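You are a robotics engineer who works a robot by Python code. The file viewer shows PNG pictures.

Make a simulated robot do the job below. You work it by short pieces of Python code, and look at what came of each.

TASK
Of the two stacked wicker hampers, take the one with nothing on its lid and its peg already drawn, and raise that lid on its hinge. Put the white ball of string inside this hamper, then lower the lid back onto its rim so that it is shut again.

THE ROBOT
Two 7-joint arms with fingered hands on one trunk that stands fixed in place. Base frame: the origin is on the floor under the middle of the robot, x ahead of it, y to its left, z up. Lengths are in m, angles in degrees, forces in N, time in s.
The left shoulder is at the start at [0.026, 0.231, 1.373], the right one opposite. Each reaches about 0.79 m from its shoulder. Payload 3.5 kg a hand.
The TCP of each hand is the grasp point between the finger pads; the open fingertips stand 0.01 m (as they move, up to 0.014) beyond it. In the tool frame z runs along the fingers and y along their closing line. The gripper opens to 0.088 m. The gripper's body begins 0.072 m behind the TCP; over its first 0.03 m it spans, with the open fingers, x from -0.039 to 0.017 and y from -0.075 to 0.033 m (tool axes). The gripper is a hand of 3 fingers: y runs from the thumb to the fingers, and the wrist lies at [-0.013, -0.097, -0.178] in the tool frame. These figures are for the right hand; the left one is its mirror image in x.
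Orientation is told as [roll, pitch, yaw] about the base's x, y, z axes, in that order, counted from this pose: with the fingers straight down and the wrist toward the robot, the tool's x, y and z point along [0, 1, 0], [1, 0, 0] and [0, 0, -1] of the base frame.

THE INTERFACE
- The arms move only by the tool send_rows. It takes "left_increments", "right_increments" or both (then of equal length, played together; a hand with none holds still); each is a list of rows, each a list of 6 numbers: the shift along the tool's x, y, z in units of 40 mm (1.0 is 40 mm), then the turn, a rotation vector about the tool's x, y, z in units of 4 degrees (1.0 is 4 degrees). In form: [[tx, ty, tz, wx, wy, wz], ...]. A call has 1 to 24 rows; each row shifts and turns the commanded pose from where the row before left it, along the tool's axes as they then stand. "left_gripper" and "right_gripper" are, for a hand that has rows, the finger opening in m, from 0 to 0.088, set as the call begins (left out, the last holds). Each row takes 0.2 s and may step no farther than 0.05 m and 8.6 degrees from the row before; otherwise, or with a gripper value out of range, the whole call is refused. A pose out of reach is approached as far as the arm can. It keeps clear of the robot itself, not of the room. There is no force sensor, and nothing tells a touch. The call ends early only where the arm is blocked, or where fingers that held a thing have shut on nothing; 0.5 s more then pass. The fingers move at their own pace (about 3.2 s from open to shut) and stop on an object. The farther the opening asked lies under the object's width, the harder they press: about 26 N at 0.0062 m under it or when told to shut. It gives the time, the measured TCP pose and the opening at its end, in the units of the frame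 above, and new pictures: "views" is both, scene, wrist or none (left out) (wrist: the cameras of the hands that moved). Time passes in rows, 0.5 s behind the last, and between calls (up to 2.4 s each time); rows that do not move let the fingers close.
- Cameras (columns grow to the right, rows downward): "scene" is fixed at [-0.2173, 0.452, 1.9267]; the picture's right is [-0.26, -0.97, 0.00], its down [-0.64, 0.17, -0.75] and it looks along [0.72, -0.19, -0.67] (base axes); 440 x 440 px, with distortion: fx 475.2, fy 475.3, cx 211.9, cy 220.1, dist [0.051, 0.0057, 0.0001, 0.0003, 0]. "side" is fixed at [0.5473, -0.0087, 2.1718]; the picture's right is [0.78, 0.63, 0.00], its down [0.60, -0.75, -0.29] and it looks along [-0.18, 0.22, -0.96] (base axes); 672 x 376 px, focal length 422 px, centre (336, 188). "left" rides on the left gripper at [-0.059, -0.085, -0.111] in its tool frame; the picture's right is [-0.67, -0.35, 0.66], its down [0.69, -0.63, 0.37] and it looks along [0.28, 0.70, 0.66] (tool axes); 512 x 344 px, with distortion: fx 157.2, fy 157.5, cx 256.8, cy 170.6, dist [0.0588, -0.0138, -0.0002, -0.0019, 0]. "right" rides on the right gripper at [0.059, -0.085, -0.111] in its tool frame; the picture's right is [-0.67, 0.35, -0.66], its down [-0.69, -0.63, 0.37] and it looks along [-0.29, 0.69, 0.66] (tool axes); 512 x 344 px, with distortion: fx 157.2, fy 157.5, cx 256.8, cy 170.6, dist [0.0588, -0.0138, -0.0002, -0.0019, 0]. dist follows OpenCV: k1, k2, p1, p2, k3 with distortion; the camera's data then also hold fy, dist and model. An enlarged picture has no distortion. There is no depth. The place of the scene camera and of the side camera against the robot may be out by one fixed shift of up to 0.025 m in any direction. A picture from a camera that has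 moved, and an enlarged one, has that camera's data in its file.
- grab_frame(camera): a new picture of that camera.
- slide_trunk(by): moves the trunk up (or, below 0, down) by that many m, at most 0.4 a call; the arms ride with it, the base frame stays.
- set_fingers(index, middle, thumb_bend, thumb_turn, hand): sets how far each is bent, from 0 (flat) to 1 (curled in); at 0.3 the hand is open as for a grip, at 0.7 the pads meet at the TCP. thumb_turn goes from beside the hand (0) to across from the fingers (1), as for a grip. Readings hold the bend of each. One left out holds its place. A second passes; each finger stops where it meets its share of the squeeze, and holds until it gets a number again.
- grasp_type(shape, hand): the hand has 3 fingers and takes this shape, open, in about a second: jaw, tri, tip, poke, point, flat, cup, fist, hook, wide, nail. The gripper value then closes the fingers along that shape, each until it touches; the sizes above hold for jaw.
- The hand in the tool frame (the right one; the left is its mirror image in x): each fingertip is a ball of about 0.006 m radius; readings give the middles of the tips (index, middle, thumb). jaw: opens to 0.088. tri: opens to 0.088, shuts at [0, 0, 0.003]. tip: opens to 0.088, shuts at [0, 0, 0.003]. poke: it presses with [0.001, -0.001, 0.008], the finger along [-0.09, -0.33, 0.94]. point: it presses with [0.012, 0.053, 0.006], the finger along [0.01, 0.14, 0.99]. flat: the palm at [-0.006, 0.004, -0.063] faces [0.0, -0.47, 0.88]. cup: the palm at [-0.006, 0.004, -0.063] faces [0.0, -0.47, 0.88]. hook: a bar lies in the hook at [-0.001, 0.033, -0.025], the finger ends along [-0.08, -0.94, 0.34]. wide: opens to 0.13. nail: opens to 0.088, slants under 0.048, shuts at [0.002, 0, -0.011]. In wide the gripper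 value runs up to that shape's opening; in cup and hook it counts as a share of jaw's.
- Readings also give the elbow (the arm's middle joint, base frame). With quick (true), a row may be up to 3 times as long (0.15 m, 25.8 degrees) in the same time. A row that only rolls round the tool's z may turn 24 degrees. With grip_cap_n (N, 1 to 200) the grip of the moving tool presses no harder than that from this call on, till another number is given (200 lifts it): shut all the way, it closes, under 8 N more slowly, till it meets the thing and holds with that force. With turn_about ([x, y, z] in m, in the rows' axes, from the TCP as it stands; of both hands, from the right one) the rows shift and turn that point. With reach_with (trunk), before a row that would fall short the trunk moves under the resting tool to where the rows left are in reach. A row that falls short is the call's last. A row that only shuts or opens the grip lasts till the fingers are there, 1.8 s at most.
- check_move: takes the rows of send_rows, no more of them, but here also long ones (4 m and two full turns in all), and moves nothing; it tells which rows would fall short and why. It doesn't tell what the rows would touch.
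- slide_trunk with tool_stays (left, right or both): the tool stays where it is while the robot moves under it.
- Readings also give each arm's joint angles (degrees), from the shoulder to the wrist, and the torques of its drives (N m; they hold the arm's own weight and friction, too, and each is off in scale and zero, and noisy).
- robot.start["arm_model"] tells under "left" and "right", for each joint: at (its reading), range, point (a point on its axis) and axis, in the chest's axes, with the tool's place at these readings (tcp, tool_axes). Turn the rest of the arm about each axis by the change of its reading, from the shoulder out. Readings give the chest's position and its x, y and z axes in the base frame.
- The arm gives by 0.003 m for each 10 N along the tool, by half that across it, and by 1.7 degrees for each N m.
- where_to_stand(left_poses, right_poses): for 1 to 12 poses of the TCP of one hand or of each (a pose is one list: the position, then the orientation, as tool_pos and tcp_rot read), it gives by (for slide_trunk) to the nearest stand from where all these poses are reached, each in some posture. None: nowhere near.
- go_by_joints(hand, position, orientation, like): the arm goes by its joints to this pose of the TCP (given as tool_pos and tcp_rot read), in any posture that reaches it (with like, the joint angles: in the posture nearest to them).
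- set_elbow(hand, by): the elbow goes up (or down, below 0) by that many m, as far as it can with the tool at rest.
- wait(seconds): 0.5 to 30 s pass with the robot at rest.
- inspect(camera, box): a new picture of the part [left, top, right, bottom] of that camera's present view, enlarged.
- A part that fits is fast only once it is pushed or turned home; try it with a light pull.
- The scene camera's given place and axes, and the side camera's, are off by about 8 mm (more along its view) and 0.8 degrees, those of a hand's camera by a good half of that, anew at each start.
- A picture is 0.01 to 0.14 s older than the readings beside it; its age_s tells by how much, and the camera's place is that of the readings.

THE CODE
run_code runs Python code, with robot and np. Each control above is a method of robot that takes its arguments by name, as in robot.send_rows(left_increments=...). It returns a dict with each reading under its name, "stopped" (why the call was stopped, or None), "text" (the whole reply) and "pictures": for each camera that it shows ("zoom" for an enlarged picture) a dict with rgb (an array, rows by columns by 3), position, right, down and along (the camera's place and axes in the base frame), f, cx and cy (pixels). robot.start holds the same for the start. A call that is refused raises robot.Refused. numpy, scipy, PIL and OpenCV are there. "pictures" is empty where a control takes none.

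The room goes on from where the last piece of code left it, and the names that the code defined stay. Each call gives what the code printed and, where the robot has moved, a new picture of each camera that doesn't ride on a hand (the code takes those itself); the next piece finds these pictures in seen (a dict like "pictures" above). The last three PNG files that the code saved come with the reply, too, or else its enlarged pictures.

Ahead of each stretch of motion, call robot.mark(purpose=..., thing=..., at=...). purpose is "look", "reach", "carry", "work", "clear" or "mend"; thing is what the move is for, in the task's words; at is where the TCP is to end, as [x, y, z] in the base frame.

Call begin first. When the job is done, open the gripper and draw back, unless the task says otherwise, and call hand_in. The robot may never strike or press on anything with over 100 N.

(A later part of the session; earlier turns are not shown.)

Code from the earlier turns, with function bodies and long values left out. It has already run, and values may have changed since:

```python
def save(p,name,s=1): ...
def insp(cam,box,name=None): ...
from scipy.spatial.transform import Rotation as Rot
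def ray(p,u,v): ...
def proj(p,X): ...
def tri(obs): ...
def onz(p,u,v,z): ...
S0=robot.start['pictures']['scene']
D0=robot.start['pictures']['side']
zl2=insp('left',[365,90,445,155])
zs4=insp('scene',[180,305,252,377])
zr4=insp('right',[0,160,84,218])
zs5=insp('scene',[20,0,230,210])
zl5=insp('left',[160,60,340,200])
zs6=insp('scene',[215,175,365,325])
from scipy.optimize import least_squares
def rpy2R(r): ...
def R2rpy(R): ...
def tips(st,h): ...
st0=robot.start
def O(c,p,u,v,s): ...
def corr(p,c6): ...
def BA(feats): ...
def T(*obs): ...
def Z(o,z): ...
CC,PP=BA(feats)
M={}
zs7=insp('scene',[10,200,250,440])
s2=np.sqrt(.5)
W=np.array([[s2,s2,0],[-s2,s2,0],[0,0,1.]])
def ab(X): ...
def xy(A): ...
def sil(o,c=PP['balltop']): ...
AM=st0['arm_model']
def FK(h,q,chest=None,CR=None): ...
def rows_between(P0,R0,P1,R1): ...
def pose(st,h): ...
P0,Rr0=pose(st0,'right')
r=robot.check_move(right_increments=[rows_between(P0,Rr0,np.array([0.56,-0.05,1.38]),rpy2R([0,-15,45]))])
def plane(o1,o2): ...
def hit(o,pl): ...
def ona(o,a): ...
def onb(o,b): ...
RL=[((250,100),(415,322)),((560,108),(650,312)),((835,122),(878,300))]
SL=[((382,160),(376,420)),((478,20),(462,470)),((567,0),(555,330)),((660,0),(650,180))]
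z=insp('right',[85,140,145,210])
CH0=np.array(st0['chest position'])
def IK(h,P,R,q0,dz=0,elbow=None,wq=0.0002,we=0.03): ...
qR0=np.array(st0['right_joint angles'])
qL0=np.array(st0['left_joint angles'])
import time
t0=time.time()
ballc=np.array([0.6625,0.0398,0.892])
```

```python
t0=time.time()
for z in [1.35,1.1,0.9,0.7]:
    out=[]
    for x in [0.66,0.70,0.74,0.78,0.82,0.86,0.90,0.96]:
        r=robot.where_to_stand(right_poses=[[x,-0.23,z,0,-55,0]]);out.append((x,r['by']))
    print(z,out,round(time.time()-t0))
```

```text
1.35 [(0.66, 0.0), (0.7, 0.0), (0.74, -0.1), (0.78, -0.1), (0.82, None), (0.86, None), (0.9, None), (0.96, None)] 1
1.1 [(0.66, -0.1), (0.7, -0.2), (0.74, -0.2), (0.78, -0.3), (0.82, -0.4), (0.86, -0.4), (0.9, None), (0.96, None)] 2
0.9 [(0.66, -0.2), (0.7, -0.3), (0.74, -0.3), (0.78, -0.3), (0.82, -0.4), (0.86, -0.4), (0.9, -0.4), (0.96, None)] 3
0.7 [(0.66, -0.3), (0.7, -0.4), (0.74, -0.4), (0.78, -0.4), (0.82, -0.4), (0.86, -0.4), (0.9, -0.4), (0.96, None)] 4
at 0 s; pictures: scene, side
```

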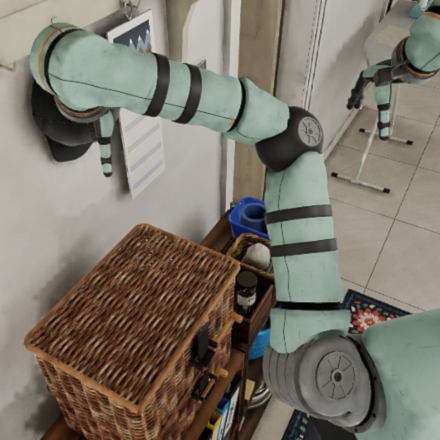

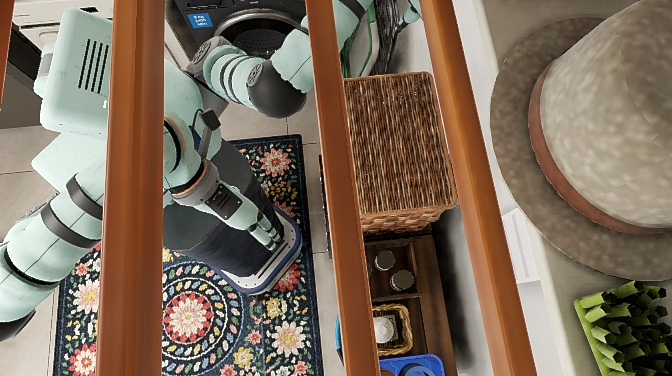

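```python
def Rv(ax,d): 
    v=np.zeros(3);v['abz'.index(ax)]=np.radians(d);return Rot.from_rotvec(v).as_matrix()
al=np.radians(42)
RH0=np.array([[0,-1,0],[-np.sin(al),0,-np.cos(al)],[np.cos(al),0,-np.sin(al)]]).T
HINGE=np.array([0.695,0.029,1.148])
def lidpt(A,th): return HINGE+Rv('b',th)@(np.array(A)-HINGE)
cradle=np.array([0.002,0.033,-0.025])
def hookpose(A,psi,phi,chi=0,pt=None):
    R=Rv('b',phi)@Rv('z',chi)@Rv('a',-psi)@RH0
    return xy(np.array(A)-R@(cradle if pt is None else pt)),W.T@R
def family(h,P,R,dz,seeds):
    ch=CH0+[0,0,dz];sg=1 if h=='left' else -1
    S=ch+[0.052,0.23*sg,0.028];Wr=P+R@[0.013*sg,-0.097,-0.178];d=Wr-S;L=np.linalg.norm(d);u=d/L
    x=(0.303**2-0.287**2+L*L)/(2*L);r=np.sqrt(max(0.303**2-x*x,0))
    e1=np.array([0,0,-1.])+u*u[2];e1/=np.linalg.norm(e1);e2=np.cross(u,e1)*sg
    out=[]
    for sw in range(-40,161,20):
        E=S+u*x+r*(np.cos(np.radians(sw))*e1+np.sin(np.radians(sw))*e2)
        for q0 in seeds:
            q,e,ea,pts=IK(h,P,R,q0,dz,elbow=E,we=0.1,wq=0.00003)
            if e<0.002 and ea<0.5 and np.linalg.norm(pts[3]-E)<0.04: out.append((sw,q.round(0),ab(pts[3]).round(2)))
    return round(L,3),out
for psi in [20,45]:
  for th,phi in [(0,0),(30,15),(62,25)]:
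    P,R=hookpose(lidpt([0.41,0.029,1.062],th),psi,phi)
    L,out=family('left',P,R,-0.23,[[80,60,30,100,60,110,-80],[80,60,30,100,-60,-110,60]])
    print('psi',psi,'th',th,L,R2rpy(R).round(0),ab(P+R@[0.013,-0.097,-0.178]))
    for o in out: print('   ',*o)
```

```text
psi 20 th 0 0.238 [  29.   44. -114.] [0.3833 0.0867 1.2527]
psi 20 th 30 0.367 [  22.   30. -118.] [0.4287 0.0867 1.4072]
psi 20 th 62 0.542 [  19.   20. -119.] [0.5417 0.0867 1.5434]
psi 45 th 0 0.214 [ 56.  32. -97.] [0.3833 0.1619 1.2105]
psi 45 th 30 0.326 [  46.   20. -101.] [0.4178 0.1619 1.3664]
psi 45 th 62 0.499 [  41.   11. -103.] [0.5238 0.1619 1.5051]
at 0 s; pictures: none, as the robot has not moved
```

```python
def rodr(a,t):
    K=np.array([[0,-a[2],a[1]],[a[2],0,-a[0]],[-a[1],a[0],0]]);return np.eye(3)+np.sin(t)*K+(1-np.cos(t))*K@K
MM={h:dict(p=np.array(AM[h]['point']),a=np.array([np.array(a)/np.linalg.norm(a) for a in AM[h]['axis']]),at=np.array(AM[h]['at']),tcp=np.array(AM[h]['tcp']),ta=Rot.from_matrix(np.array(AM[h]['tool_axes']).T).as_matrix(),rng=np.array(AM[h]['range'])) for h in AM}
CR0=Rot.from_matrix(np.array(st0['chest axes']).T).as_matrix()
def FK(h,q,chest=CH0,CR=CR0):
    m=MM[h];R=CR.copy();t=np.array(chest,float);pts=np.zeros((7,3));axs=np.zeros((7,3));d=np.radians(np.array(q)-m['at'])
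    for i in range(7):
        p=m['p'][i];a=m['a'][i];pts[i]=R@p+t;axs[i]=R@a;Ri=rodr(a,d[i]);t=t+R@(p-Ri@p);R=R@Ri
    return R@m['tcp']+t,R@m['ta'],pts,axs
def IK2(h,P,R,q0,dz=0,it=60,elbow=None,mg=0):
    rng=MM[h]['rng']+[mg,-mg];q=np.clip(np.array(q0,float),rng[:,0],rng[:,1]);ch=CH0+[0,0,dz]
    for k in range(it):
        p,r,pts,axs=FK(h,q,ch)
        e=np.r_[P-p,0.25*Rot.from_matrix(R@r.T).as_rotvec()]
        if np.linalg.norm(e)<1e-4 and (elbow is None or k>12):break
        J=np.r_[np.cross(axs,p-pts).T,0.25*axs.T];free=np.ones(7)
        for _ in range(3):
            Jf=J*free;Ji=Jf.T@np.linalg.inv(Jf@Jf.T+2e-5*np.eye(6));dq=Ji@e
            if elbow is not None and k<12:
                Je=np.zeros((3,7));Je[:,:3]=np.cross(axs[:3],pts[3]-pts[:3]).T
                dq=dq+free*((np.eye(7)-Ji@Jf)@(free*(Je.T@(elbow-pts[3]))))*15
            dq=np.degrees(dq);m=np.abs(dq).max()
            if m>25:dq*=25/m
            bad=((q<=rng[:,0]+1e-6)&(dq<0))|((q>=rng[:,1]-1e-6)&(dq>0))
            if not bad.any():break
            free[bad]=0
        q=np.clip(q+dq,rng[:,0],rng[:,1])
    p,r,pts,axs=FK(h,q,ch)
    return q,np.linalg.norm(p-P),np.degrees(np.linalg.norm(Rot.from_matrix(r@R.T).as_rotvec())),pts
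rs=np.random.RandomState(0)
def sols(h,P,R,dz,n=40):
    rng=MM[h]['rng'];out=[]
    for i in range(n):
        q,e,ea,pts=IK2(h,P,R,rs.uniform(rng[:,0],rng[:,1]),dz)
        if e<0.001 and ea<0.3 and all(np.abs(q-o[0]).max()>15 for o in out): out.append((q,ab(pts[3])))
    return sorted(out,key=lambda o:(o[0][5]>0,o[0][2]))
t0=time.time()
for psi in [20,45,70]:
  for th,phi in [(0,0),(30,15),(62,25)]:
    P,R=hookpose(lidpt([0.41,0.029,1.062],th),psi,phi)
    print('psi',psi,'th',th,R2rpy(R).round(0),ab(P+R@[0.013,-0.097,-0.178]))
    for q,E in sols('left',P,R,-0.23): print('   ',q.round(0),E.round(2))
print(time.time()-t0)
```

```text
psi 20 th 0 [  29.   44. -114.] [0.3833 0.0867 1.2527]
    [ 31. 146. -22. 141. 148. -51. -95.] [0.26 0.33 1.35]
    [-26. 101.  55. 138. 137. -98. -53.] [0.39 0.37 1.19]
    [-41. 102.  68. 137. 135. -94. -55.] [0.38 0.37 1.2 ]
    [ 106.  -17.   82.  144.  -22. -164. -162.] [ 0.25 -0.15  1.16]
    [-66. 103.  90. 137. 133. -90. -58.] [0.37 0.37 1.21]
    [ 126.  -17.  102.  144.  -56. -124.  169.] [ 0.21 -0.14  1.24]
    [ 170.   13.  142.  142. -102.  -55.  157.] [0.16 0.03 1.43]
    [ 170.  125. -142.  142. -116.  107.   63.] [0.39 0.36 1.16]
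    [ 34. 142. -22. 141. -64.  55.  62.] [0.28 0.34 1.33]
    [  -9.   98.   41.  138. -106.  104.   66.] [0.4  0.36 1.17]
    [ -27.  101.   56.  138. -103.   98.   68.] [0.39 0.37 1.19]
    [ 106.  -17.   82.  144.    9.  164. -131.] [ 0.25 -0.15  1.16]
    [ -66.  103.   90.  137. -100.   90.   69.] [0.37 0.37 1.22]
    [159.   1. 133. 143.  51.  74. -66.] [ 0.16 -0.04  1.38]
psi 20 th 30 [  22.   30. -118.] [0.4287 0.0867 1.4072]
    [  63.   87.   -1.  112. -162. -161.    1.] [0.46 0.27 1.19]
    [ 138.   -4.   94.  114.  -49. -164. -142.] [ 0.22 -0.09  1.33]
    [ 154.  107. -111.  114.  -90.  122.   50.] [0.39 0.33 1.26]
    [107. 106. -61. 114. -91. 126.  50.] [0.4  0.32 1.25]
    [ 71. 100. -18. 112. -99. 136.  49.] [0.42 0.31 1.22]
    [  63.   87.   -1.  112. -126.  162.   37.] [0.46 0.27 1.18]
    [ 27. 129.   6. 109. -67. 107.  44.] [0.33 0.34 1.31]
    [  3. 117.  39. 107. -82. 119.  48.] [0.38 0.33 1.27]
    [-17. 115.  60. 106. -86. 122.  49.] [0.38 0.33 1.26]
    [ 138.   -4.   93.  114.  -18.  164. -110.] [ 0.22 -0.09  1.33]
psi 20 th 62 [  19.   20. -119.] [0.5417 0.0867 1.5434]
    [ 159.   78. -131.   57. -139. -161.  -43.] [0.37 0.23 1.36]
    [ 164.   39.  143.   57.  -80. -160.  -89.] [0.28 0.11 1.43]
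    [ 165.   74. -146.   57.  -88.  153.   -4.] [0.35 0.23 1.38]
    [ 156.   79. -126.   58. -107.  164.   -7.] [0.37 0.23 1.36]
    [165.  41. 147.  57. -40. 156. -44.] [0.28 0.12 1.43]
psi 45 th 0 [ 56.  32. -97.] [0.3833 0.1619 1.2105]
    [-48.  81.  71. 144. 123. -69. -73.] [0.32 0.43 1.13]
    [-66.  83.  82. 144. 122. -59. -79.] [0.3  0.44 1.17]
    [-47.  81.  70. 144. -96.  71.  69.] [0.32 0.43 1.12]
    [-66.  83.  82. 144. -90.  59.  70.] [0.31 0.44 1.17]
psi 45 th 30 [  46.   20. -101.] [0.4178 0.1619 1.3664]
    [ 169.  126. -118.  124.  158. -106.  -48.] [0.38 0.36 1.17]
    [ 147.    5.   99.  124.  -43. -160. -144.] [ 0.22 -0.05  1.37]
    [-66.  97. 108. 118. 161. -91. -62.] [0.35 0.39 1.21]
    [ 170.  126. -119.  124.  -89.  106.   65.] [0.39 0.36 1.16]
    [129. 124. -84. 124. -75.  95.  64.] [0.36 0.39 1.2 ]
    [114. 125. -71. 124. -70.  91.  62.] [0.34 0.39 1.21]
    [ 88. 129. -51. 123. -60.  85.  58.] [0.32 0.4  1.24]
    [  36.   79.   35.  120. -112.  136.   63.] [0.45 0.29 1.11]
    [ 11.  92.  47. 119. -92. 113.  67.] [0.41 0.35 1.15]
    [ 146.    5.   99.  124.   -7.  164. -109.] [ 0.23 -0.05  1.37]
    [154.   7. 106. 124.  10. 141. -86.] [ 0.2  -0.02  1.4 ]
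    [-66.  98. 108. 118. -73.  91.  64.] [0.35 0.39 1.21]
    [164.  11. 114. 124.  18. 123. -67.] [0.18 0.02 1.42]
psi 45 th 62 [  41.   11. -103.] [0.5238 0.1619 1.5051]
    [  -7.  128.   42.   66. -164. -121.  -62.] [0.36 0.3  1.31]
    [ 160.   30.  116.   76.  -42. -163.  -97.] [0.26 0.08 1.43]
    [ 164.   32.  121.   75.  -59. -150. -106.] [0.25 0.1  1.44]
    [128.  98. -76.  76. -89. 129.  42.] [0.41 0.29 1.28]
    [108.  96. -49.  75. -99. 136.  42.] [0.42 0.28 1.26]
    [  93.   90.  -25.   74. -116.  149.   37.] [0.44 0.26 1.25]
    [  8. 147.  -3.  66. -34. 115.  18.] [0.3  0.27 1.36]
    [  5. 136.  17.  66. -51. 116.  29.] [0.33 0.29 1.33]
    [-12. 127.  50.  65. -71. 122.  36.] [0.37 0.3  1.3 ]
    [-38. 124.  87.  64. -87. 129.  38.] [0.39 0.29 1.28]
    [160.  30. 116.  76. -10. 164. -65.] [0.26 0.08 1.43]
    [ -60.  125.  117.   65. -100.  136.   37.] [0.4  0.28 1.27]
    [170.  37. 129.  75.  -0. 137. -34.] [0.25 0.13 1.44]
psi 70 th 0 [ 76.  15. -89.] [0.3833 0.2122 1.1404]
psi 70 th 30 [ 66.   4. -91.] [0.3997 0.2122 1.2987]
    [ 164.  145. -111.  135.  144.  -86.  -54.] [0.35 0.38 1.07]
    [ 146.  143. -100.  135.  147.  -75.  -64.] [0.32 0.41 1.1 ]
    [  36.   57.   52.  133.  158. -138.   -7.] [0.46 0.23 1.02]
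    [  1.  74.  62. 131. 144. -94. -42.] [0.4  0.36 1.05]
    [-28.  80.  77. 131. 145. -74. -59.] [0.35 0.41 1.1 ]
    [-61.  81.  97. 131. 152. -58. -78.] [0.3  0.44 1.16]
    [ 153.   15.  104.  135.  -31. -161. -146.] [0.24 0.   1.41]
    [ 153.  143. -104.  135.  -79.   79.   75.] [0.34 0.4  1.09]
    [136. 142. -94. 135. -69.  69.  72.] [0.31 0.42 1.12]
    [105. 144. -74. 135. -46.  56.  60.] [0.26 0.43 1.18]
    [ 89. 147. -66. 135. -31.  51.  49.] [0.23 0.43 1.22]
    [  39.   54.   52.  133. -133.  146.   64.] [0.47 0.21 1.02]
    [  16.   68.   56.  132. -104.  109.   80.] [0.43 0.31 1.03]
    [-66.  81. 100. 131. -56.  56.  70.] [0.29 0.44 1.17]
psi 70 th 62 [ 59.  -3. -91.] [0.4942 0.2122 1.4416]
    [ 150.  116. -100.   96.  164.  -90.  -59.] [0.38 0.36 1.22]
    [  47.  135.  -24.   92. -162.  -77.  -91.] [0.29 0.36 1.3 ]
    [  57.   82.   25.   92.  155. -124.  -25.] [0.46 0.26 1.16]
    [  66.   71.   29.   93.  160. -146.   -5.] [0.48 0.21 1.15]
    [  5. 104.  49.  89. 164. -93. -55.] [0.39 0.35 1.21]
    [ 159.   26.  108.   95.  -23. -162. -101.] [0.25 0.06 1.43]
    [ 164.   28.  112.   95.  -40. -147. -113.] [0.24 0.08 1.44]
    [ 170.  116. -117.   95.  -73.   92.   69.] [0.39 0.35 1.22]
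    [133. 116. -84.  95. -66.  88.  67.] [0.38 0.36 1.22]
    [ 88. 118. -45.  94. -56.  84.  64.] [0.36 0.37 1.24]
    [ 36. 145. -27.  91.  -9.  79.  32.] [0.26 0.34 1.34]
    [ 57. 127. -25.  92. -38.  79.  54.] [0.32 0.37 1.27]
    [ 10. 104.  45.  89. -72.  94.  70.] [0.4  0.35 1.21]
    [159.  26. 108.  95.  11. 164. -68.] [0.25 0.06 1.43]
    [164.  28. 112.  95.  21. 147. -52.] [0.24 0.08 1.44]
    [-66. 106. 113.  88. -65.  87.  66.] [0.37 0.36 1.23]
2.8681042194366455
at 0 s; pictures: none, as the robot has not moved
```

```python
fdir=np.array([0,0.76,0.65]);fdir/=np.linalg.norm(fdir)
ftip=np.array([0.0,0.089,-0.016])
# flat hand: fingers along +a, palm down
ang=np.arctan2(fdir[1],fdir[2])
RF0=Rv('b',np.degrees(ang))@np.array([[0,1,0],[0,0,1],[1,0,0.]]).T
print(RF0@fdir,np.linalg.det(RF0))
def flatpose(A,pitch,chi,roll=0,pt=None):
    R=Rv('z',-chi)@Rv('b',-pitch)@Rv('a',roll)@RF0
    return xy(np.array(A)-R@(ftip if pt is None else pt)),W.T@R
for roll in [30,0,-90,-150]:
  for th in [0,65]:
    P,R=flatpose(lidpt([0.406,0.029,1.056],th),42,40,roll)
    print('roll',roll,'th',th,R2rpy(R).round(0),'wrist',ab(P+R@[0.013,-0.097,-0.178]),'cam',ab(P+R@[-0.059,-0.085,-0.111]),'x',ab(R[:,0]))
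    for q,E in sols('left',P,R,0,50):
        if E[2]<1.3 and E[1]>0.1: print('   ',q.round(0),E.round(2))
for dz in [-0.18,-0.22]:
  for rpy in [[0,-15,25],[0,-18,25],[0,-18,32]]:
    q,e,ea,pts=IK2('right',np.array([0.6625,0.04,0.884]),rpy2R(rpy),[85,22,-80,54,-124,48,-154],dz);print(dz,rpy,q.round(0),round(e,4),ab(pts[3]))
for dz in [0,-0.05]:
  for A,rpy in [([0.52,-0.09,1.05],[0,-10,45]),([0.52,-0.09,1.05],[0,-10,60]),([0.52,-0.09,1.23],[0,-10,45])]:
    q,e,ea,pts=IK2('right',xy(A),rpy2R(rpy),[95,0,-80,54,-124,48,-154],dz);print(dz,A,rpy,q.round(0),round(e,4),ab(pts[3]))
```

```text
[ 1.  0. -0.] 0.9999999999999998
roll 30 th 0 [ 82. -68. -55.] wrist [0.2678 0.1582 0.8972] cam [0.3091 0.0703 0.878 ] x [0.3004 0.8785 0.3716]
    [   6.   52.  -86.   91.  -35. -150.  172.] [0.35 0.3  1.13]
    [  -2.   51.  -74.   91.  -52. -136.  162.] [0.33 0.32 1.13]
    [ -22.   39.  -42.   90.  -91. -103.  152.] [0.23 0.35 1.11]
    [ -31.   23.  -20.   89. -120.  -85.  158.] [0.15 0.33 1.09]
    [   7.   52.  -88.   91.   18.  155. -137.] [0.36 0.29 1.14]
    [  -1.   51.  -75.   91.   26.  137. -121.] [0.33 0.31 1.13]
    [ -12.   47.  -59.   90.   28.  120. -106.] [0.29 0.34 1.12]
    [-32.  17. -13.  89.   4.  80. -63.] [0.12 0.32 1.09]
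    [-31. -13.  20.  89. -40.  77. -28.] [0.04 0.2  1.07]
    [-26. -21.  33.  90. -55.  83. -20.] [0.04 0.16 1.07]
roll 30 th 65 [ 82. -68. -55.] wrist [0.3513 0.1582 1.2123] cam [0.3926 0.0703 1.193 ] x [0.3004 0.8785 0.3716]
roll 0 th 0 [  0. -83.   5.] wrist [0.2728 0.1577 0.8926] cam [0.2786 0.0589 0.8958] x [0.6428 0.766  0.    ]
    [  15.   51. -100.   89.  -22. -160. -152.] [0.38 0.26 1.14]
    [  10.   52.  -92.   89.  -38. -147. -162.] [0.36 0.28 1.14]
    [ -33.    8.   -4.   88. -151.  -75. -157.] [0.1  0.29 1.08]
    [  16.   51. -101.   89.   14.  164. -116.] [0.38 0.26 1.14]
    [   9.   52.  -91.   89.   24.  146. -100.] [0.36 0.28 1.14]
    [ -4.  50. -71.  89.  29. 123. -82.] [0.32 0.32 1.13]
    [-19.  40. -45.  88.  24. 100. -61.] [0.24 0.34 1.11]
    [-29.  25. -23.  88.   9.  83. -41.] [0.16 0.33 1.09]
    [-32.  -2.   8.  88. -30.  75.  -7.] [0.07 0.25 1.07]
    [-26. -19.  31.  88. -59.  84.   9.] [0.05 0.17 1.07]
roll 0 th 65 [  0. -83.   5.] wrist [0.3563 0.1577 1.2077] cam [0.3621 0.0589 1.2109] x [0.6428 0.766  0.    ]
roll -90 th 0 [-120.  -31.   54.] wrist [0.2737 0.1429 0.8813] cam [0.239  0.1157 0.97  ] x [ 0.5126 -0.4301 -0.7431]
    [  18.   48. -102.   86.  -37. -162.  -69.] [0.38 0.24 1.13]
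    [  11.   49.  -91.   86.  -58. -144.  -82.] [0.36 0.27 1.12]
    [   2.   48.  -78.   86.  -74. -131.  -87.] [0.33 0.29 1.12]
    [ -21.   34.  -38.   85. -117. -102.  -84.] [0.22 0.33 1.09]
    [ -30.    2.    2.   84. -164.  -94.  -53.] [0.09 0.26 1.07]
    [ 15.  48. -97.  86.   3. 153. -25.] [0.37 0.26 1.13]
    [ -0.  47. -74.  85.  11. 127.   1.] [0.32 0.3  1.12]
    [-14.  41. -52.  85.   6. 110.  21.] [0.26 0.33 1.1 ]
    [-27.  20. -19.  84. -16.  94.  51.] [0.15 0.31 1.08]
    [-28. -11.  18.  84. -60. 101.  81.] [0.06 0.2  1.06]
    [-21. -22.  36.  85. -80. 111.  87.] [0.05 0.14 1.07]
roll -90 th 65 [-120.  -31.   54.] wrist [0.3572 0.1429 1.1963] cam [0.3225 0.1157 1.2851] x [ 0.5126 -0.4301 -0.7431]
    [ -34.   65.   -0.  143.  -88.  -59. -119.] [0.29 0.42 1.23]
    [ -31.   38.   10.  143. -120.  -29. -108.] [0.21 0.38 1.14]
    [ -28.   23.   15.  143. -164.  -18.  -71.] [0.17 0.33 1.09]
    [-23.   8.  22. 144. 143. -24. -17.] [0.14 0.27 1.06]
    [-20.   1.  26. 144. 130. -31.  -2.] [0.13 0.23 1.05]
    [-28.  21.  16. 143.   0.  18. 106.] [0.17 0.33 1.09]
    [-24.  11.  20. 144. -40.  21. 144.] [0.14 0.28 1.07]
    [-19.  -3.  27. 144. -71.  35. 165.] [0.12 0.21 1.05]
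roll -150 th 0 [-158.   -5.   24.] wrist [0.2634 0.1354 0.8847] cam [0.282  0.1731 0.9744] x [-0.3004 -0.8785 -0.3716]
    [   3.   47.  -79.   87.  -60. -155.  -14.] [0.33 0.29 1.12]
    [  -7.   44.  -63.   87.  -82. -137.  -21.] [0.29 0.31 1.11]
    [ -28.   20.  -21.   86. -129. -109.   -9.] [0.15 0.31 1.08]
    [ -29.  -10.   14.   86. -163. -110.   23.] [0.05 0.21 1.07]
    [  6.  48. -84.  87. -17. 162.  26.] [0.34 0.28 1.12]
    [-11.  42. -56.  87.  -5. 131.  63.] [0.27 0.32 1.1 ]
    [-21.  33. -38.  86.  -9. 118.  82.] [0.21 0.33 1.09]
    [-31.   8.  -7.  86. -31. 106. 115.] [0.1  0.28 1.07]
    [-28. -15.  20.  86. -60. 112. 136.] [0.05 0.19 1.07]
roll -150 th 65 [-158.   -5.   24.] wrist [0.3469 0.1354 1.1997] cam [0.3655 0.1731 1.2895] x [-0.3004 -0.8785 -0.3716]
-0.18 [0, -15, 25] [  78.   12.  -81.   41. -133.   33. -148.] 0.0 [ 0.0861 -0.3693  1.1056]
-0.18 [0, -18, 25] [  77.   14.  -82.   45. -141.   31. -139.] 0.0 [ 0.0791 -0.3766  1.1021]
-0.18 [0, -18, 32] [  76.   14.  -79.   42. -125.   26. -159.] 0.0 [ 0.0764 -0.3784  1.0988]
-0.22 [0, -15, 25] [  82.   16.  -81.   47. -133.   38. -148.] 0.0 [ 0.0808 -0.3834  1.0897]
-0.22 [0, -18, 25] [  81.   18.  -82.   51. -140.   36. -140.] 0.0 [ 0.0742 -0.39    1.0865]
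-0.22 [0, -18, 32] [  79.   18.  -79.   48. -126.   31. -157.] 0.0 [ 0.0704 -0.3926  1.0811]
0 [0.52, -0.09, 1.05] [0, -10, 45] [  88.  -17.  -91.   44. -140.   43. -134.] 0.0001 [ 0.1482 -0.2249  1.2944]
0 [0.52, -0.09, 1.05] [0, -10, 60] [  85.  -15.  -85.   42. -122.   35. -164.] 0.0001 [ 0.1437 -0.2377  1.2837]
0 [0.52, -0.09, 1.23] [0, -10, 45] [ 108.   -5.  -79.   56. -127.   59. -145.] 0.0 [ 0.1487 -0.2516  1.4058]
-0.05 [0.52, -0.09, 1.05] [0, -10, 45] [  94.  -12.  -88.   51. -137.   48. -135.] 0.0 [ 0.1515 -0.2407  1.2779]
-0.05 [0.52, -0.09, 1.05] [0, -10, 60] [  90.  -10.  -82.   49. -123.   40. -162.] 0.0 [ 0.1466 -0.2555  1.2641]
-0.05 [0.52, -0.09, 1.23] [0, -10, 45] [ 113.   -4.  -76.   54. -122.   62. -150.] 0.0 [ 0.1451 -0.2466  1.3822]
at 0 s; pictures: none, as the robot has not moved
```

```python
from PIL import ImageDraw
from scipy.interpolate import CubicSpline,PchipInterpolator
from scipy.spatial.transform import RotationSpline,Slerp
PL0,RL0=pose(st0,'left')
wl=PL0+RL0@[0.013,-0.097,-0.178];c=corr(zs5,CC['s'])
print('wrist px',proj(c,wl)*2.2,'px/mm',c['f']*2.2/((wl-c['position'])@c['along'])/1000,'elbow',proj(corr(S0,CC['s']),st0['left_elbow'])*2.5)
def ease(n,r=0.25):
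    t=(np.arange(n*20)+.5)/(n*20);v=np.minimum(1,np.minimum(t,1-t)/r);s=np.cumsum(v)/v.sum();return s[19::20]
def path(keys,n,r=0.25,pt=np.zeros(3)):
    Ps=np.array([k[0]+k[1]@pt for k in keys]);Rs=Rot.from_matrix([k[1] for k in keys])
    d=[max(np.linalg.norm(Ps[i+1]-Ps[i]),0.3*(Rs[i].inv()*Rs[i+1]).magnitude(),1e-5) for i in range(len(keys)-1)]
    u=np.r_[0,np.cumsum(d)]/sum(d);s=np.clip(ease(n,r),0,1)
    f=PchipInterpolator(u,Ps@W.T);rv=PchipInterpolator(u,(Rs[0].inv()*Rs).as_rotvec())
    out=[]
    for x in s:
        R=(Rs[0]*Rot.from_rotvec(rv(x))).as_matrix();out.append((W.T@f(x)-R@pt,R))
    return out
def torows(start,poses):
    rows=[];p=start
    for q in poses: rows.append([float(v) for v in rows_between(*p,*q)]);p=q
    return rows
def mx(rows):
    r=np.array(rows);return round(np.linalg.norm(r[:,:3],axis=1).max()*.04,4),round(np.linalg.norm(r[:,3:],axis=1).max()*4,1)
WL=np.array([0.013,-0.097,-0.178])
def wpose(A,rpy):
    R=rpy2R(rpy);return xy(A)-R@WL,R
pre=flatpose([0.365,0.045,1.035],35,40,0)
print(ab(pre[0]+pre[1]@WL),R2rpy(pre[1]))
qpre=IK2('left',*pre,[-30,15,-10,90,0,70,-25])[0];print(qpre.round(0))
for s in np.linspace(0,1,9):
    p,r,pts,_=FK('left',qL0+(qpre-qL0)*s);print(round(s,2),'tip',ab(p+r@ftip).round(2),'wrist',ab(pts[5]).round(2),'elbow',ab(pts[3]).round(2))
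keys=[(PL0,RL0),wpose([0.40,0.33,1.52],[0,-35,0]),wpose([0.29,0.40,1.27],[0,-62,0]),wpose([0.21,0.31,1.05],[0,-74,2]),pre]
pp=path(keys,24,0.15,WL);rows=torows((PL0,RL0),pp);print(mx(rows))
q=qL0
for P,R in pp:
    q,e,ea,pts=IK2('left',P,R,q,mg=3);print(q.round(0),round(e,3),'tip',ab(P+R@ftip).round(2),'elbow',ab(pts[3]).round(2))
print(robot.check_move(left_increments=rows)['text'])
```

```text
wrist px [256.8026 302.1603] px/mm 4.2757161521074885 elbow [723.4795 360.0825]
[0.2176 0.1856 0.8953] [ -0.     -75.5392   5.    ]
[-40.  14. -13.  91.  -5.  75. -28.]
0.0 tip [ 0.63 -0.01  1.54] wrist [0.51 0.13 1.7 ] elbow [ 0.31 -0.04  1.58]
0.12 tip [0.65 0.08 1.43] wrist [0.55 0.09 1.65] elbow [ 0.37 -0.06  1.48]
0.25 tip [0.63 0.18 1.38] wrist [0.58 0.05 1.58] elbow [ 0.41 -0.06  1.37]
0.38 tip [0.6  0.23 1.37] wrist [0.61 0.01 1.48] elbow [ 0.42 -0.03  1.26]
0.5 tip [0.57 0.22 1.38] wrist [ 0.61 -0.02  1.35] elbow [0.4  0.03 1.17]
0.62 tip [0.56 0.17 1.36] wrist [ 0.58 -0.01  1.2 ] elbow [0.34 0.11 1.09]
0.75 tip [0.54 0.11 1.29] wrist [0.51 0.03 1.05] elbow [0.27 0.19 1.05]
0.88 tip [0.48 0.06 1.16] wrist [0.38 0.1  0.94] elbow [0.18 0.27 1.06]
1.0 tip [0.36 0.04 1.04] wrist [0.22 0.19 0.9 ] elbow [0.08 0.33 1.1 ]
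(np.float64(0.0469), np.float64(6.1))
[132.  17.  85.  88.  34. 139.  50.] 0.0 tip [ 0.63 -0.01  1.54] elbow [ 0.31 -0.04  1.58]
[133.  17.  85.  92.  36. 138.  47.] 0.0 tip [0.63 0.01 1.54] elbow [ 0.31 -0.03  1.58]
[134.  19.  86.  98.  39. 136.  42.] 0.0 tip [0.62 0.03 1.54] elbow [ 0.31 -0.03  1.58]
[136.  21.  87. 105.  42. 133.  35.] 0.0 tip [0.61 0.06 1.53] elbow [ 0.31 -0.01  1.6 ]
[140.  24.  88. 112.  45. 131.  28.] 0.0 tip [0.6  0.09 1.52] elbow [0.31 0.01 1.61]
[144.  28.  89. 117.  46. 129.  20.] 0.0 tip [0.59 0.11 1.51] elbow [0.31 0.03 1.62]
[149.  33.  90. 122.  47. 128.  12.] 0.0 tip [0.58 0.14 1.5 ] elbow [0.31 0.07 1.64]
[154.  38.  90. 127.  47. 126.   4.] 0.0 tip [0.56 0.15 1.49] elbow [0.3  0.1  1.65]
[161.  45.  89. 130.  46. 124.  -5.] 0.0 tip [0.54 0.17 1.47] elbow [0.3  0.15 1.66]
[167.  53.  86. 133.  43. 126. -17.] 0.0 tip [0.52 0.19 1.45] elbow [0.3  0.2  1.65]
[167.  63.  83. 134.  32. 138. -36.] 0.0 tip [0.49 0.2  1.42] elbow [0.32 0.24 1.62]
[167.  74.  81. 133.  19. 151. -57.] 0.0 tip [0.47 0.22 1.4 ] elbow [0.34 0.28 1.59]
[167.  84.  80. 132.   7. 161. -75.] 0.003 tip [0.45 0.23 1.37] elbow [0.36 0.31 1.55]
[167.  93.  81. 131.   4. 161. -84.] 0.01 tip [0.43 0.23 1.33] elbow [0.37 0.34 1.51]
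[167. 103.  82. 130.   0. 161. -94.] 0.014 tip [0.4  0.22 1.3 ] elbow [0.37 0.36 1.46]
[ 119.  117.  131.  126.   -7.  159. -100.] 0.0 tip [0.38 0.2  1.27] elbow [0.35 0.39 1.41]
[131. 128. 124. 122.   5. 142. -89.] 0.0 tip [0.36 0.19 1.23] elbow [0.32 0.41 1.36]
[139. 138. 121. 116.  10. 133. -84.] 0.0 tip [0.35 0.16 1.19] elbow [0.3  0.41 1.31]
[153. 144. 110. 109.  13. 134. -87.] 0.0 tip [0.35 0.14 1.16] elbow [0.31 0.4  1.27]
[167. 144.  97. 108.  20. 135. -90.] 0.022 tip [0.35 0.12 1.12] elbow [0.33 0.37 1.26]
[167. 144. 101. 108.  30. 123. -81.] 0.047 tip [0.36 0.09 1.08] elbow [0.34 0.37 1.26]
[167. 144. 103. 108.  37. 114. -76.] 0.066 tip [0.36 0.06 1.06] elbow [0.34 0.37 1.26]
[167. 144. 105. 109.  40. 110. -73.] 0.078 tip [0.36 0.05 1.04] elbow [0.34 0.37 1.26]
[167. 144. 106. 109.  41. 108. -72.] 0.082 tip [0.36 0.04 1.03] elbow [0.34 0.37 1.26]
left hand would fall short: row 14, 15, 16, 23, 24 (row 14: joint 1, 6 at its end (1 is at the shoulder); short by 0.028 m and 3.0 degrees; another posture of the arm reaches the last pose; with reach_with the robot looks for a place from which the rows are in reach)
left fingertips at the last pose, as now bent (base frame): [[0.234, 0.286, 0.992], [0.234, 0.3, 0.993], [0.208, 0.288, 0.896]]
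at 0 s; pictures: scene, side
```

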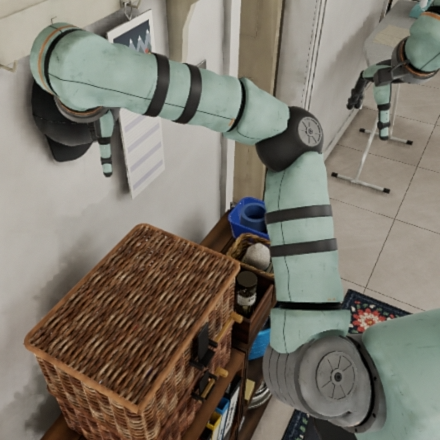

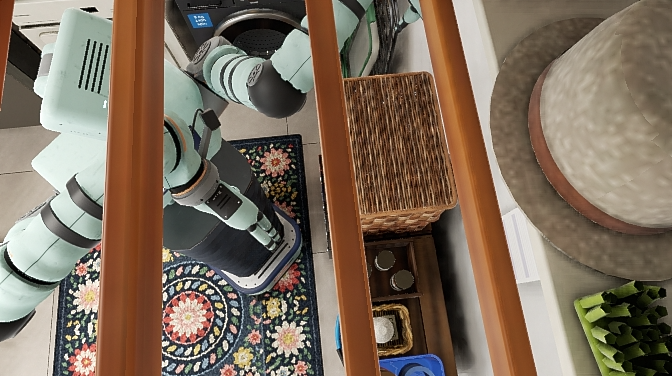

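```python
print('wall shelf edge',[ab(Z(O('d',D0,1020,400,2),z)) for z in (1.68,1.72,1.76)])
BOX={'hamper':([0.423,-0.168,0.8],[0.70,0.222,1.158]),'hasp':([0.394,-0.008,1.062],[0.43,0.065,1.082]),'strap':([0.411,0.008,1.062],[0.417,0.05,1.16]),
'peg':([0.38,-0.092,1.066],[0.41,0.0,1.08]),'hasp2':([0.38,-0.03,0.925],[0.43,0.07,0.95]),'strap2':([0.411,0.008,0.93],[0.417,0.05,0.986]),'shelf':([0.37,-0.67,0],[0.8,0.3,0.81]),
'wshelf':([0.56,-0.8,1.67],[0.8,0.6,1.76]),'wall':([0.74,-1,0],[1,1,2]),'chairs':([0.45,0.3,0],[0.8,1,1.1])}
def seg(a,b,r,n=6): return [np.r_[a+(b-a)*t,r] for t in np.linspace(0,1,n)]
def spheres(h,q,dz=0,fing='flat'):
    p,r,pts,_=FK(h,q,CH0+[0,0,dz]);sg=1 if h=='right' else -1
    t=lambda v:p+r@(np.array(v)*[sg,1,1])
    S=seg(pts[1],pts[3],0.052)+seg(pts[3],pts[5],0.042)+[np.r_[pts[5],0.052]]+seg(pts[5],t([-0.013,-0.05,-0.118]),0.042,3)+seg(t([-0.008,-0.04,-0.1]),t([-0.003,0.015,-0.07]),0.026,3)+[np.r_[t([0.062,-0.09,-0.116]),0.024]]
    if fing=='flat':S+=seg(t([0,0.03,-0.067]),t([0,0.089,-0.016]),0.016,4)
    if fing=='jaw':S+=seg(t([0,0.03,-0.067]),t([0,0.05,0]),0.016,3)+seg(t([0,-0.04,-0.07]),t([0,-0.05,0]),0.012,3)
    S=np.array(S);S[:,:3]=S[:,:3]@W.T;return S
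def clear(S,skip=()):
    best=(9,None)
    for k,(lo,hi) in BOX.items():
        if k in skip: continue
        d=np.linalg.norm(np.maximum(np.maximum(np.array(lo)-S[:,:3],S[:,:3]-np.array(hi)),0),axis=1)-S[:,3]
        if d.min()<best[0]:best=(round(float(d.min()),3),k,int(d.argmin()))
    d=np.linalg.norm(S[:,:3]-[0.77,-0.105,1.49],axis=1)-0.105-S[:,3]
    if d.min()<best[0]:best=(round(float(d.min()),3),'cap',int(d.argmin()))
    return best
print(clear(spheres('left',qL0,fing='jaw')))
def evalm(qm,verbose=False):
    cl=9;dev=0;Ps=[];Rs=[]
    for s in np.linspace(0,1,11):
        q=qL0+(qm-qL0)*s;c=clear(spheres('left',q,fing='jaw'),skip=('wshelf',) if s<0.15 else ());cl=min(cl,c[0]);p,r,pts,_=FK('left',q);Ps.append(p);Rs.append(r)
        if verbose:print(round(s,1),q.round(0),'tcp',ab(p).round(2),R2rpy(r).round(0),'wrist',ab(pts[5]).round(2),'elb',ab(pts[3]).round(2),c)
    for s in np.linspace(0,1,9)[1:]:
        q=qm+(qpre2-qm)*s;c=clear(spheres('left',q));cl=min(cl,c[0]+(0.05 if s>0.8 else 0));p,r,pts,_=FK('left',q);Ps.append(p);Rs.append(r)
        if verbose:print(round(1+s,1),q.round(0),'tcp',ab(p).round(2),R2rpy(r).round(0),'wrist',ab(pts[5]).round(2),'elb',ab(pts[3]).round(2),c)
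    Ps=np.array(Ps);L=np.linalg.norm(np.diff(Ps,axis=0),axis=1).sum();RR=Rot.from_matrix(Rs);A=(RR[:-1].inv()*RR[1:]).magnitude().sum()
    sink=max(0,min(Ps[0,2],Ps[10,2])-Ps[:11,2].min()-0.02)
    return L+0.2*A+20*max(0,0.05-cl)+10*sink+0.001*(np.abs(qm-qL0).sum()+np.abs(qpre2-qm).sum())
qpre2=IK2('left',*pre,[-28,35,-40,90,20,95,-55])[0];print(qpre2.round(0))
best=np.array([20,85,10,130,-30,60,-20.]);bv=evalm(best);t0=time.time();rng=MM['left']['rng']
sg=20
for i in range(2500):
    q=np.clip(best+rs.randn(7)*sg*rs.rand(),rng[:,0]+5,rng[:,1]-4);v=evalm(q)
    if v<bv:best,bv=q,v
    if i==1200:sg=8
    if time.time()-t0>50:break
print(i,bv);evalm(best,True);qm=best
```

```text
wall shelf edge [array([ 0.5887, -0.2776,  1.68  ]), array([ 0.5702, -0.2864,  1.72  ]), array([ 0.5518, -0.2952,  1.76  ])]
(-0.009, 'wshelf', 15)
[-30.  36. -40.  91.  21.  93. -57.]
2499 3.0127569420683216
0.0 [132.  17.  85.  88.  34. 139.  50.] tcp [0.57 0.05 1.53] [ 0. -0. -0.] wrist [0.51 0.13 1.7 ] elb [ 0.31 -0.04  1.58] (0.092, 'cap', 22)
0.1 [121.  13.  72.  93.  31. 139.  39.] tcp [0.56 0.1  1.5 ] [16. 11.  5.] wrist [0.49 0.11 1.69] elb [ 0.34 -0.07  1.53] (0.12, 'cap', 22)
0.2 [109.  10.  59.  98.  28. 138.  29.] tcp [0.54 0.12 1.5 ] [33. 21. 11.] wrist [0.47 0.07 1.68] elb [ 0.35 -0.09  1.47] (0.034, 'wshelf', 14)
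0.3 [ 97.   6.  46. 103.  25. 137.  18.] tcp [0.52 0.12 1.5 ] [51. 31. 18.] wrist [0.44 0.01 1.65] elb [ 0.36 -0.1   1.4 ] (0.064, 'wshelf', 15)
0.4 [ 85.   3.  33. 108.  23. 136.   7.] tcp [0.5 0.1 1.5] [71. 41. 27.] wrist [ 0.42 -0.04  1.61] elb [ 0.36 -0.11  1.34] (0.101, 'wshelf', 12)
0.5 [ 73.  -1.  20. 114.  20. 135.  -3.] tcp [0.47 0.08 1.48] [94. 48. 39.] wrist [ 0.39 -0.09  1.56] elb [ 0.35 -0.1   1.27] (0.087, 'hamper', 5)
0.6 [ 61.  -4.   7. 119.  17. 135. -14.] tcp [0.44 0.05 1.46] [119.  53.  53.] wrist [ 0.35 -0.13  1.5 ] elb [ 0.32 -0.08  1.21] (0.062, 'hamper', 5)
0.7 [ 49.  -8.  -6. 124.  14. 134. -24.] tcp [0.41 0.03 1.44] [146.  56.  69.] wrist [ 0.3  -0.14  1.44] elb [ 0.29 -0.06  1.16] (0.068, 'peg', 5)
0.8 [ 37. -11. -19. 129.  12. 133. -35.] tcp [0.38 0.01 1.4 ] [174.  56.  85.] wrist [ 0.25 -0.14  1.39] elb [ 0.25 -0.04  1.12] (0.084, 'peg', 5)
0.9 [ 26. -15. -32. 135.   9. 132. -46.] tcp [0.35 0.01 1.37] [-161.   54.   98.] wrist [ 0.2  -0.12  1.35] elb [ 0.2  -0.01  1.09] (0.126, 'peg', 5)
1.0 [ 14. -18. -45. 140.   6. 132. -56.] tcp [0.32 0.01 1.35] [-138.   51.  110.] wrist [ 0.15 -0.1   1.33] elb [0.15 0.02 1.07] (0.15, 'strap', 22)
1.1 [  8. -11. -44. 134.   8. 127. -56.] tcp [ 0.33 -0.01  1.33] [-132.   33.  117.] wrist [ 0.16 -0.12  1.28] elb [0.16 0.06 1.06] (0.122, 'strap', 23)
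1.2 [  3.  -4. -44. 128.  10. 122. -57.] tcp [ 0.33 -0.04  1.31] [-128.   14.  121.] wrist [ 0.18 -0.12  1.22] elb [0.17 0.11 1.04] (0.12, 'strap', 23)
1.4 [ -3.   2. -43. 122.  11. 117. -57.] tcp [ 0.34 -0.06  1.27] [-126.   -4.  123.] wrist [ 0.19 -0.11  1.15] elb [0.18 0.15 1.04] (0.109, 'strap', 23)
1.5 [ -8.   9. -43. 116.  13. 112. -57.] tcp [ 0.35 -0.07  1.22] [-123.  -23.  123.] wrist [ 0.2  -0.08  1.08] elb [0.18 0.2  1.04] (0.085, 'strap', 22)
1.6 [-14.  16. -42. 110.  15. 107. -57.] tcp [ 0.35 -0.07  1.15] [-119.  -42.  121.] wrist [ 0.21 -0.04  1.02] elb [0.18 0.24 1.05] (0.055, 'strap', 23)
1.8 [-19.  22. -41. 104.  17. 102. -57.] tcp [ 0.36 -0.05  1.08] [-111.  -60.  114.] wrist [0.21 0.02 0.96] elb [0.18 0.29 1.07] (0.034, 'strap', 23)
1.9 [-24.  29. -41.  97.  19.  97. -57.] tcp [ 0.36 -0.01  1.01] [-82. -76.  87.] wrist [0.22 0.1  0.92] elb [0.19 0.33 1.09] (0.012, 'peg', 23)
2.0 [-30.  36. -40.  91.  21.  93. -57.] tcp [0.36 0.05 0.94] [ -0. -76.   5.] wrist [0.22 0.19 0.9 ] elb [0.19 0.37 1.12] (0.024, 'hasp', 23)
at 0 s; pictures: none, as the robot has not moved
```

```python
def selfclear(S,dz=0):
    X=S[3:,:3]@W;r=S[3:,3]
    lo=np.array([-0.14,-0.16,0.7+dz]);hi=np.array([0.11,0.16,1.46+dz])
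    return (np.linalg.norm(np.maximum(np.maximum(lo-X,X-hi),0),axis=1)-r).min()
def evalm(qm,verbose=False):
    cl=9;Ps=[];Rs=[]
    qs=[qL0+(qm-qL0)*s for s in np.linspace(0,1,11)]+[qm+(qpre2-qm)*s for s in np.linspace(0,1,9)[1:]]
    for i,q in enumerate(qs):
        S=spheres('left',q,fing='jaw' if i<11 else 'flat');c=clear(S,skip=('wshelf',) if i<2 else ());sc=selfclear(S)
        cl=min(cl,c[0]+(0.03 if i>16 else 0),sc+0.03);p,r,pts,_=FK('left',q);Ps.append(p);Rs.append(r)
        if i==1: cl=min(cl,0.05+0.505-ab(pts[5])[0])
        if verbose:print(i,q.round(0),'tcp',ab(p).round(2),R2rpy(r).round(0),'wrist',ab(pts[5]).round(2),'elb',ab(pts[3]).round(2),c,round(sc,3))
    Ps=np.array(Ps);L=np.linalg.norm(np.diff(Ps,axis=0),axis=1).sum();RR=Rot.from_matrix(Rs);A=(RR[:-1].inv()*RR[1:]).magnitude().sum()
    sink=max(0,min(Ps[0,2],Ps[10,2])-Ps[:11,2].min()-0.02)
    return L+0.2*A+20*max(0,0.05-cl)+10*sink+0.001*(np.abs(qm-qL0).sum()+np.abs(qpre2-qm).sum())
res=[]
for b0 in [[20,85,10,135,-30,60,-20],[0,75,0,135,20,70,-40],[30,70,20,135,0,70,0]]:
    best=np.array(b0,float);bv=evalm(best);sg=12
    for i in range(1200):
        q=np.clip(best+rs.randn(7)*sg*rs.rand(),rng[:,0]+5,rng[:,1]-4);v=evalm(q)
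        if v<bv:best,bv=q,v
        if i==700:sg=5
    res.append((bv,best));print(bv,best.round(0))
qm=min(res,key=lambda t:t[0])[1];evalm(qm,True)
```

```text
3.325885515012841 [-25.  -7. -12. 139.  17. 106. -27.]
3.5604000464546344 [  9.  70. -53. 140.   4. 123. -55.]
3.098596178436776 [ 28.  -2. -34. 140. -26. 160. -18.]
0 [132.  17.  85.  88.  34. 139.  50.] tcp [0.57 0.05 1.53] [ 0. -0. -0.] wrist [0.51 0.13 1.7 ] elb [ 0.31 -0.04  1.58] (0.092, 'cap', 22) 0.025
1 [122.  15.  73.  93.  28. 141.  43.] tcp [0.55 0.1  1.5 ] [10. 10. 10.] wrist [0.49 0.12 1.7 ] elb [ 0.34 -0.06  1.53] (0.128, 'cap', 22) 0.034
2 [112.  13.  61.  98.  22. 143.  36.] tcp [0.53 0.13 1.49] [22. 17. 20.] wrist [0.47 0.1  1.69] elb [ 0.36 -0.08  1.49] (0.034, 'wshelf', 14) 0.048
3 [101.  11.  49. 103.  16. 146.  30.] tcp [0.5  0.14 1.49] [35. 22. 30.] wrist [0.45 0.06 1.67] elb [ 0.37 -0.09  1.43] (0.06, 'wshelf', 14) 0.058
4 [ 91.   9.  37. 108.  10. 148.  23.] tcp [0.47 0.13 1.49] [48. 24. 39.] wrist [0.42 0.01 1.64] elb [ 0.38 -0.09  1.38] (0.089, 'wshelf', 12) 0.063
5 [ 80.   8.  26. 114.   4. 150.  16.] tcp [0.44 0.12 1.48] [61. 24. 46.] wrist [ 0.4  -0.04  1.6 ] elb [ 0.38 -0.09  1.32] (0.118, 'hamper', 5) 0.063
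6 [ 70.   6.  14. 119.  -2. 152.   9.] tcp [0.41 0.1  1.46] [74. 24. 51.] wrist [ 0.37 -0.08  1.55] elb [ 0.37 -0.08  1.27] (0.067, 'hamper', 5) 0.057
7 [ 60.   4.   2. 124.  -8. 154.   2.] tcp [0.38 0.08 1.43] [85. 24. 53.] wrist [ 0.33 -0.11  1.49] elb [ 0.36 -0.06  1.21] (0.034, 'hamper', 5) 0.046
8 [ 49.   2. -10. 130. -14. 156.  -4.] tcp [0.36 0.07 1.4 ] [95. 25. 54.] wrist [ 0.29 -0.12  1.44] elb [ 0.33 -0.04  1.16] (0.039, 'hamper', 5) 0.031
9 [ 39.   0. -22. 135. -20. 158. -11.] tcp [0.33 0.07 1.36] [104.  28.  52.] wrist [ 0.25 -0.12  1.38] elb [ 0.3  -0.01  1.12] (0.036, 'peg', 5) 0.015
10 [ 28.  -2. -34. 140. -26. 160. -18.] tcp [0.3  0.08 1.33] [112.  33.  50.] wrist [ 0.21 -0.1   1.34] elb [0.26 0.02 1.09] (0.066, 'peg', 5) 0.004
11 [ 21.   3. -35. 134. -20. 152. -23.] tcp [0.3  0.06 1.34] [142.  35.  74.] wrist [ 0.23 -0.12  1.29] elb [0.26 0.06 1.07] (0.078, 'hasp', 5) 0.018
12 [ 14.   8. -36. 128. -14. 143. -28.] tcp [0.31 0.04 1.33] [169.  28.  96.] wrist [ 0.24 -0.12  1.23] elb [0.26 0.11 1.05] (0.09, 'hasp', 5) 0.023
13 [  7.  12. -36. 122.  -9. 135. -33.] tcp [0.33 0.01 1.31] [-170.   13.  112.] wrist [ 0.26 -0.11  1.16] elb [0.25 0.15 1.05] (0.088, 'peg', 9) 0.022
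14 [ -1.  17. -37. 116.  -3. 126. -37.] tcp [ 0.34 -0.02  1.27] [-156.   -6.  121.] wrist [ 0.26 -0.08  1.09] elb [0.24 0.2  1.05] (0.065, 'peg', 12) 0.022
15 [ -8.  22. -38. 110.   3. 118. -42.] tcp [ 0.36 -0.04  1.2 ] [-144.  -28.  126.] wrist [ 0.26 -0.04  1.02] elb [0.23 0.25 1.06] (0.038, 'peg', 15) 0.025
16 [-15.  27. -39. 104.   9. 109. -47.] tcp [ 0.37 -0.04  1.12] [-133.  -51.  125.] wrist [0.25 0.02 0.97] elb [0.21 0.29 1.07] (0.035, 'peg', 18) 0.013
17 [-23.  31. -39.  97.  15. 101. -52.] tcp [ 0.37 -0.01  1.03] [-107.  -73.  107.] wrist [0.24 0.1  0.92] elb [0.2  0.33 1.09] (0.025, 'strap', 23) 0.026
18 [-30.  36. -40.  91.  21.  93. -57.] tcp [0.36 0.05 0.94] [ -0. -76.   5.] wrist [0.22 0.19 0.9 ] elb [0.19 0.37 1.12] (0.024, 'hasp', 23) 0.032
at 0 s; pictures: none, as the robot has not moved
```

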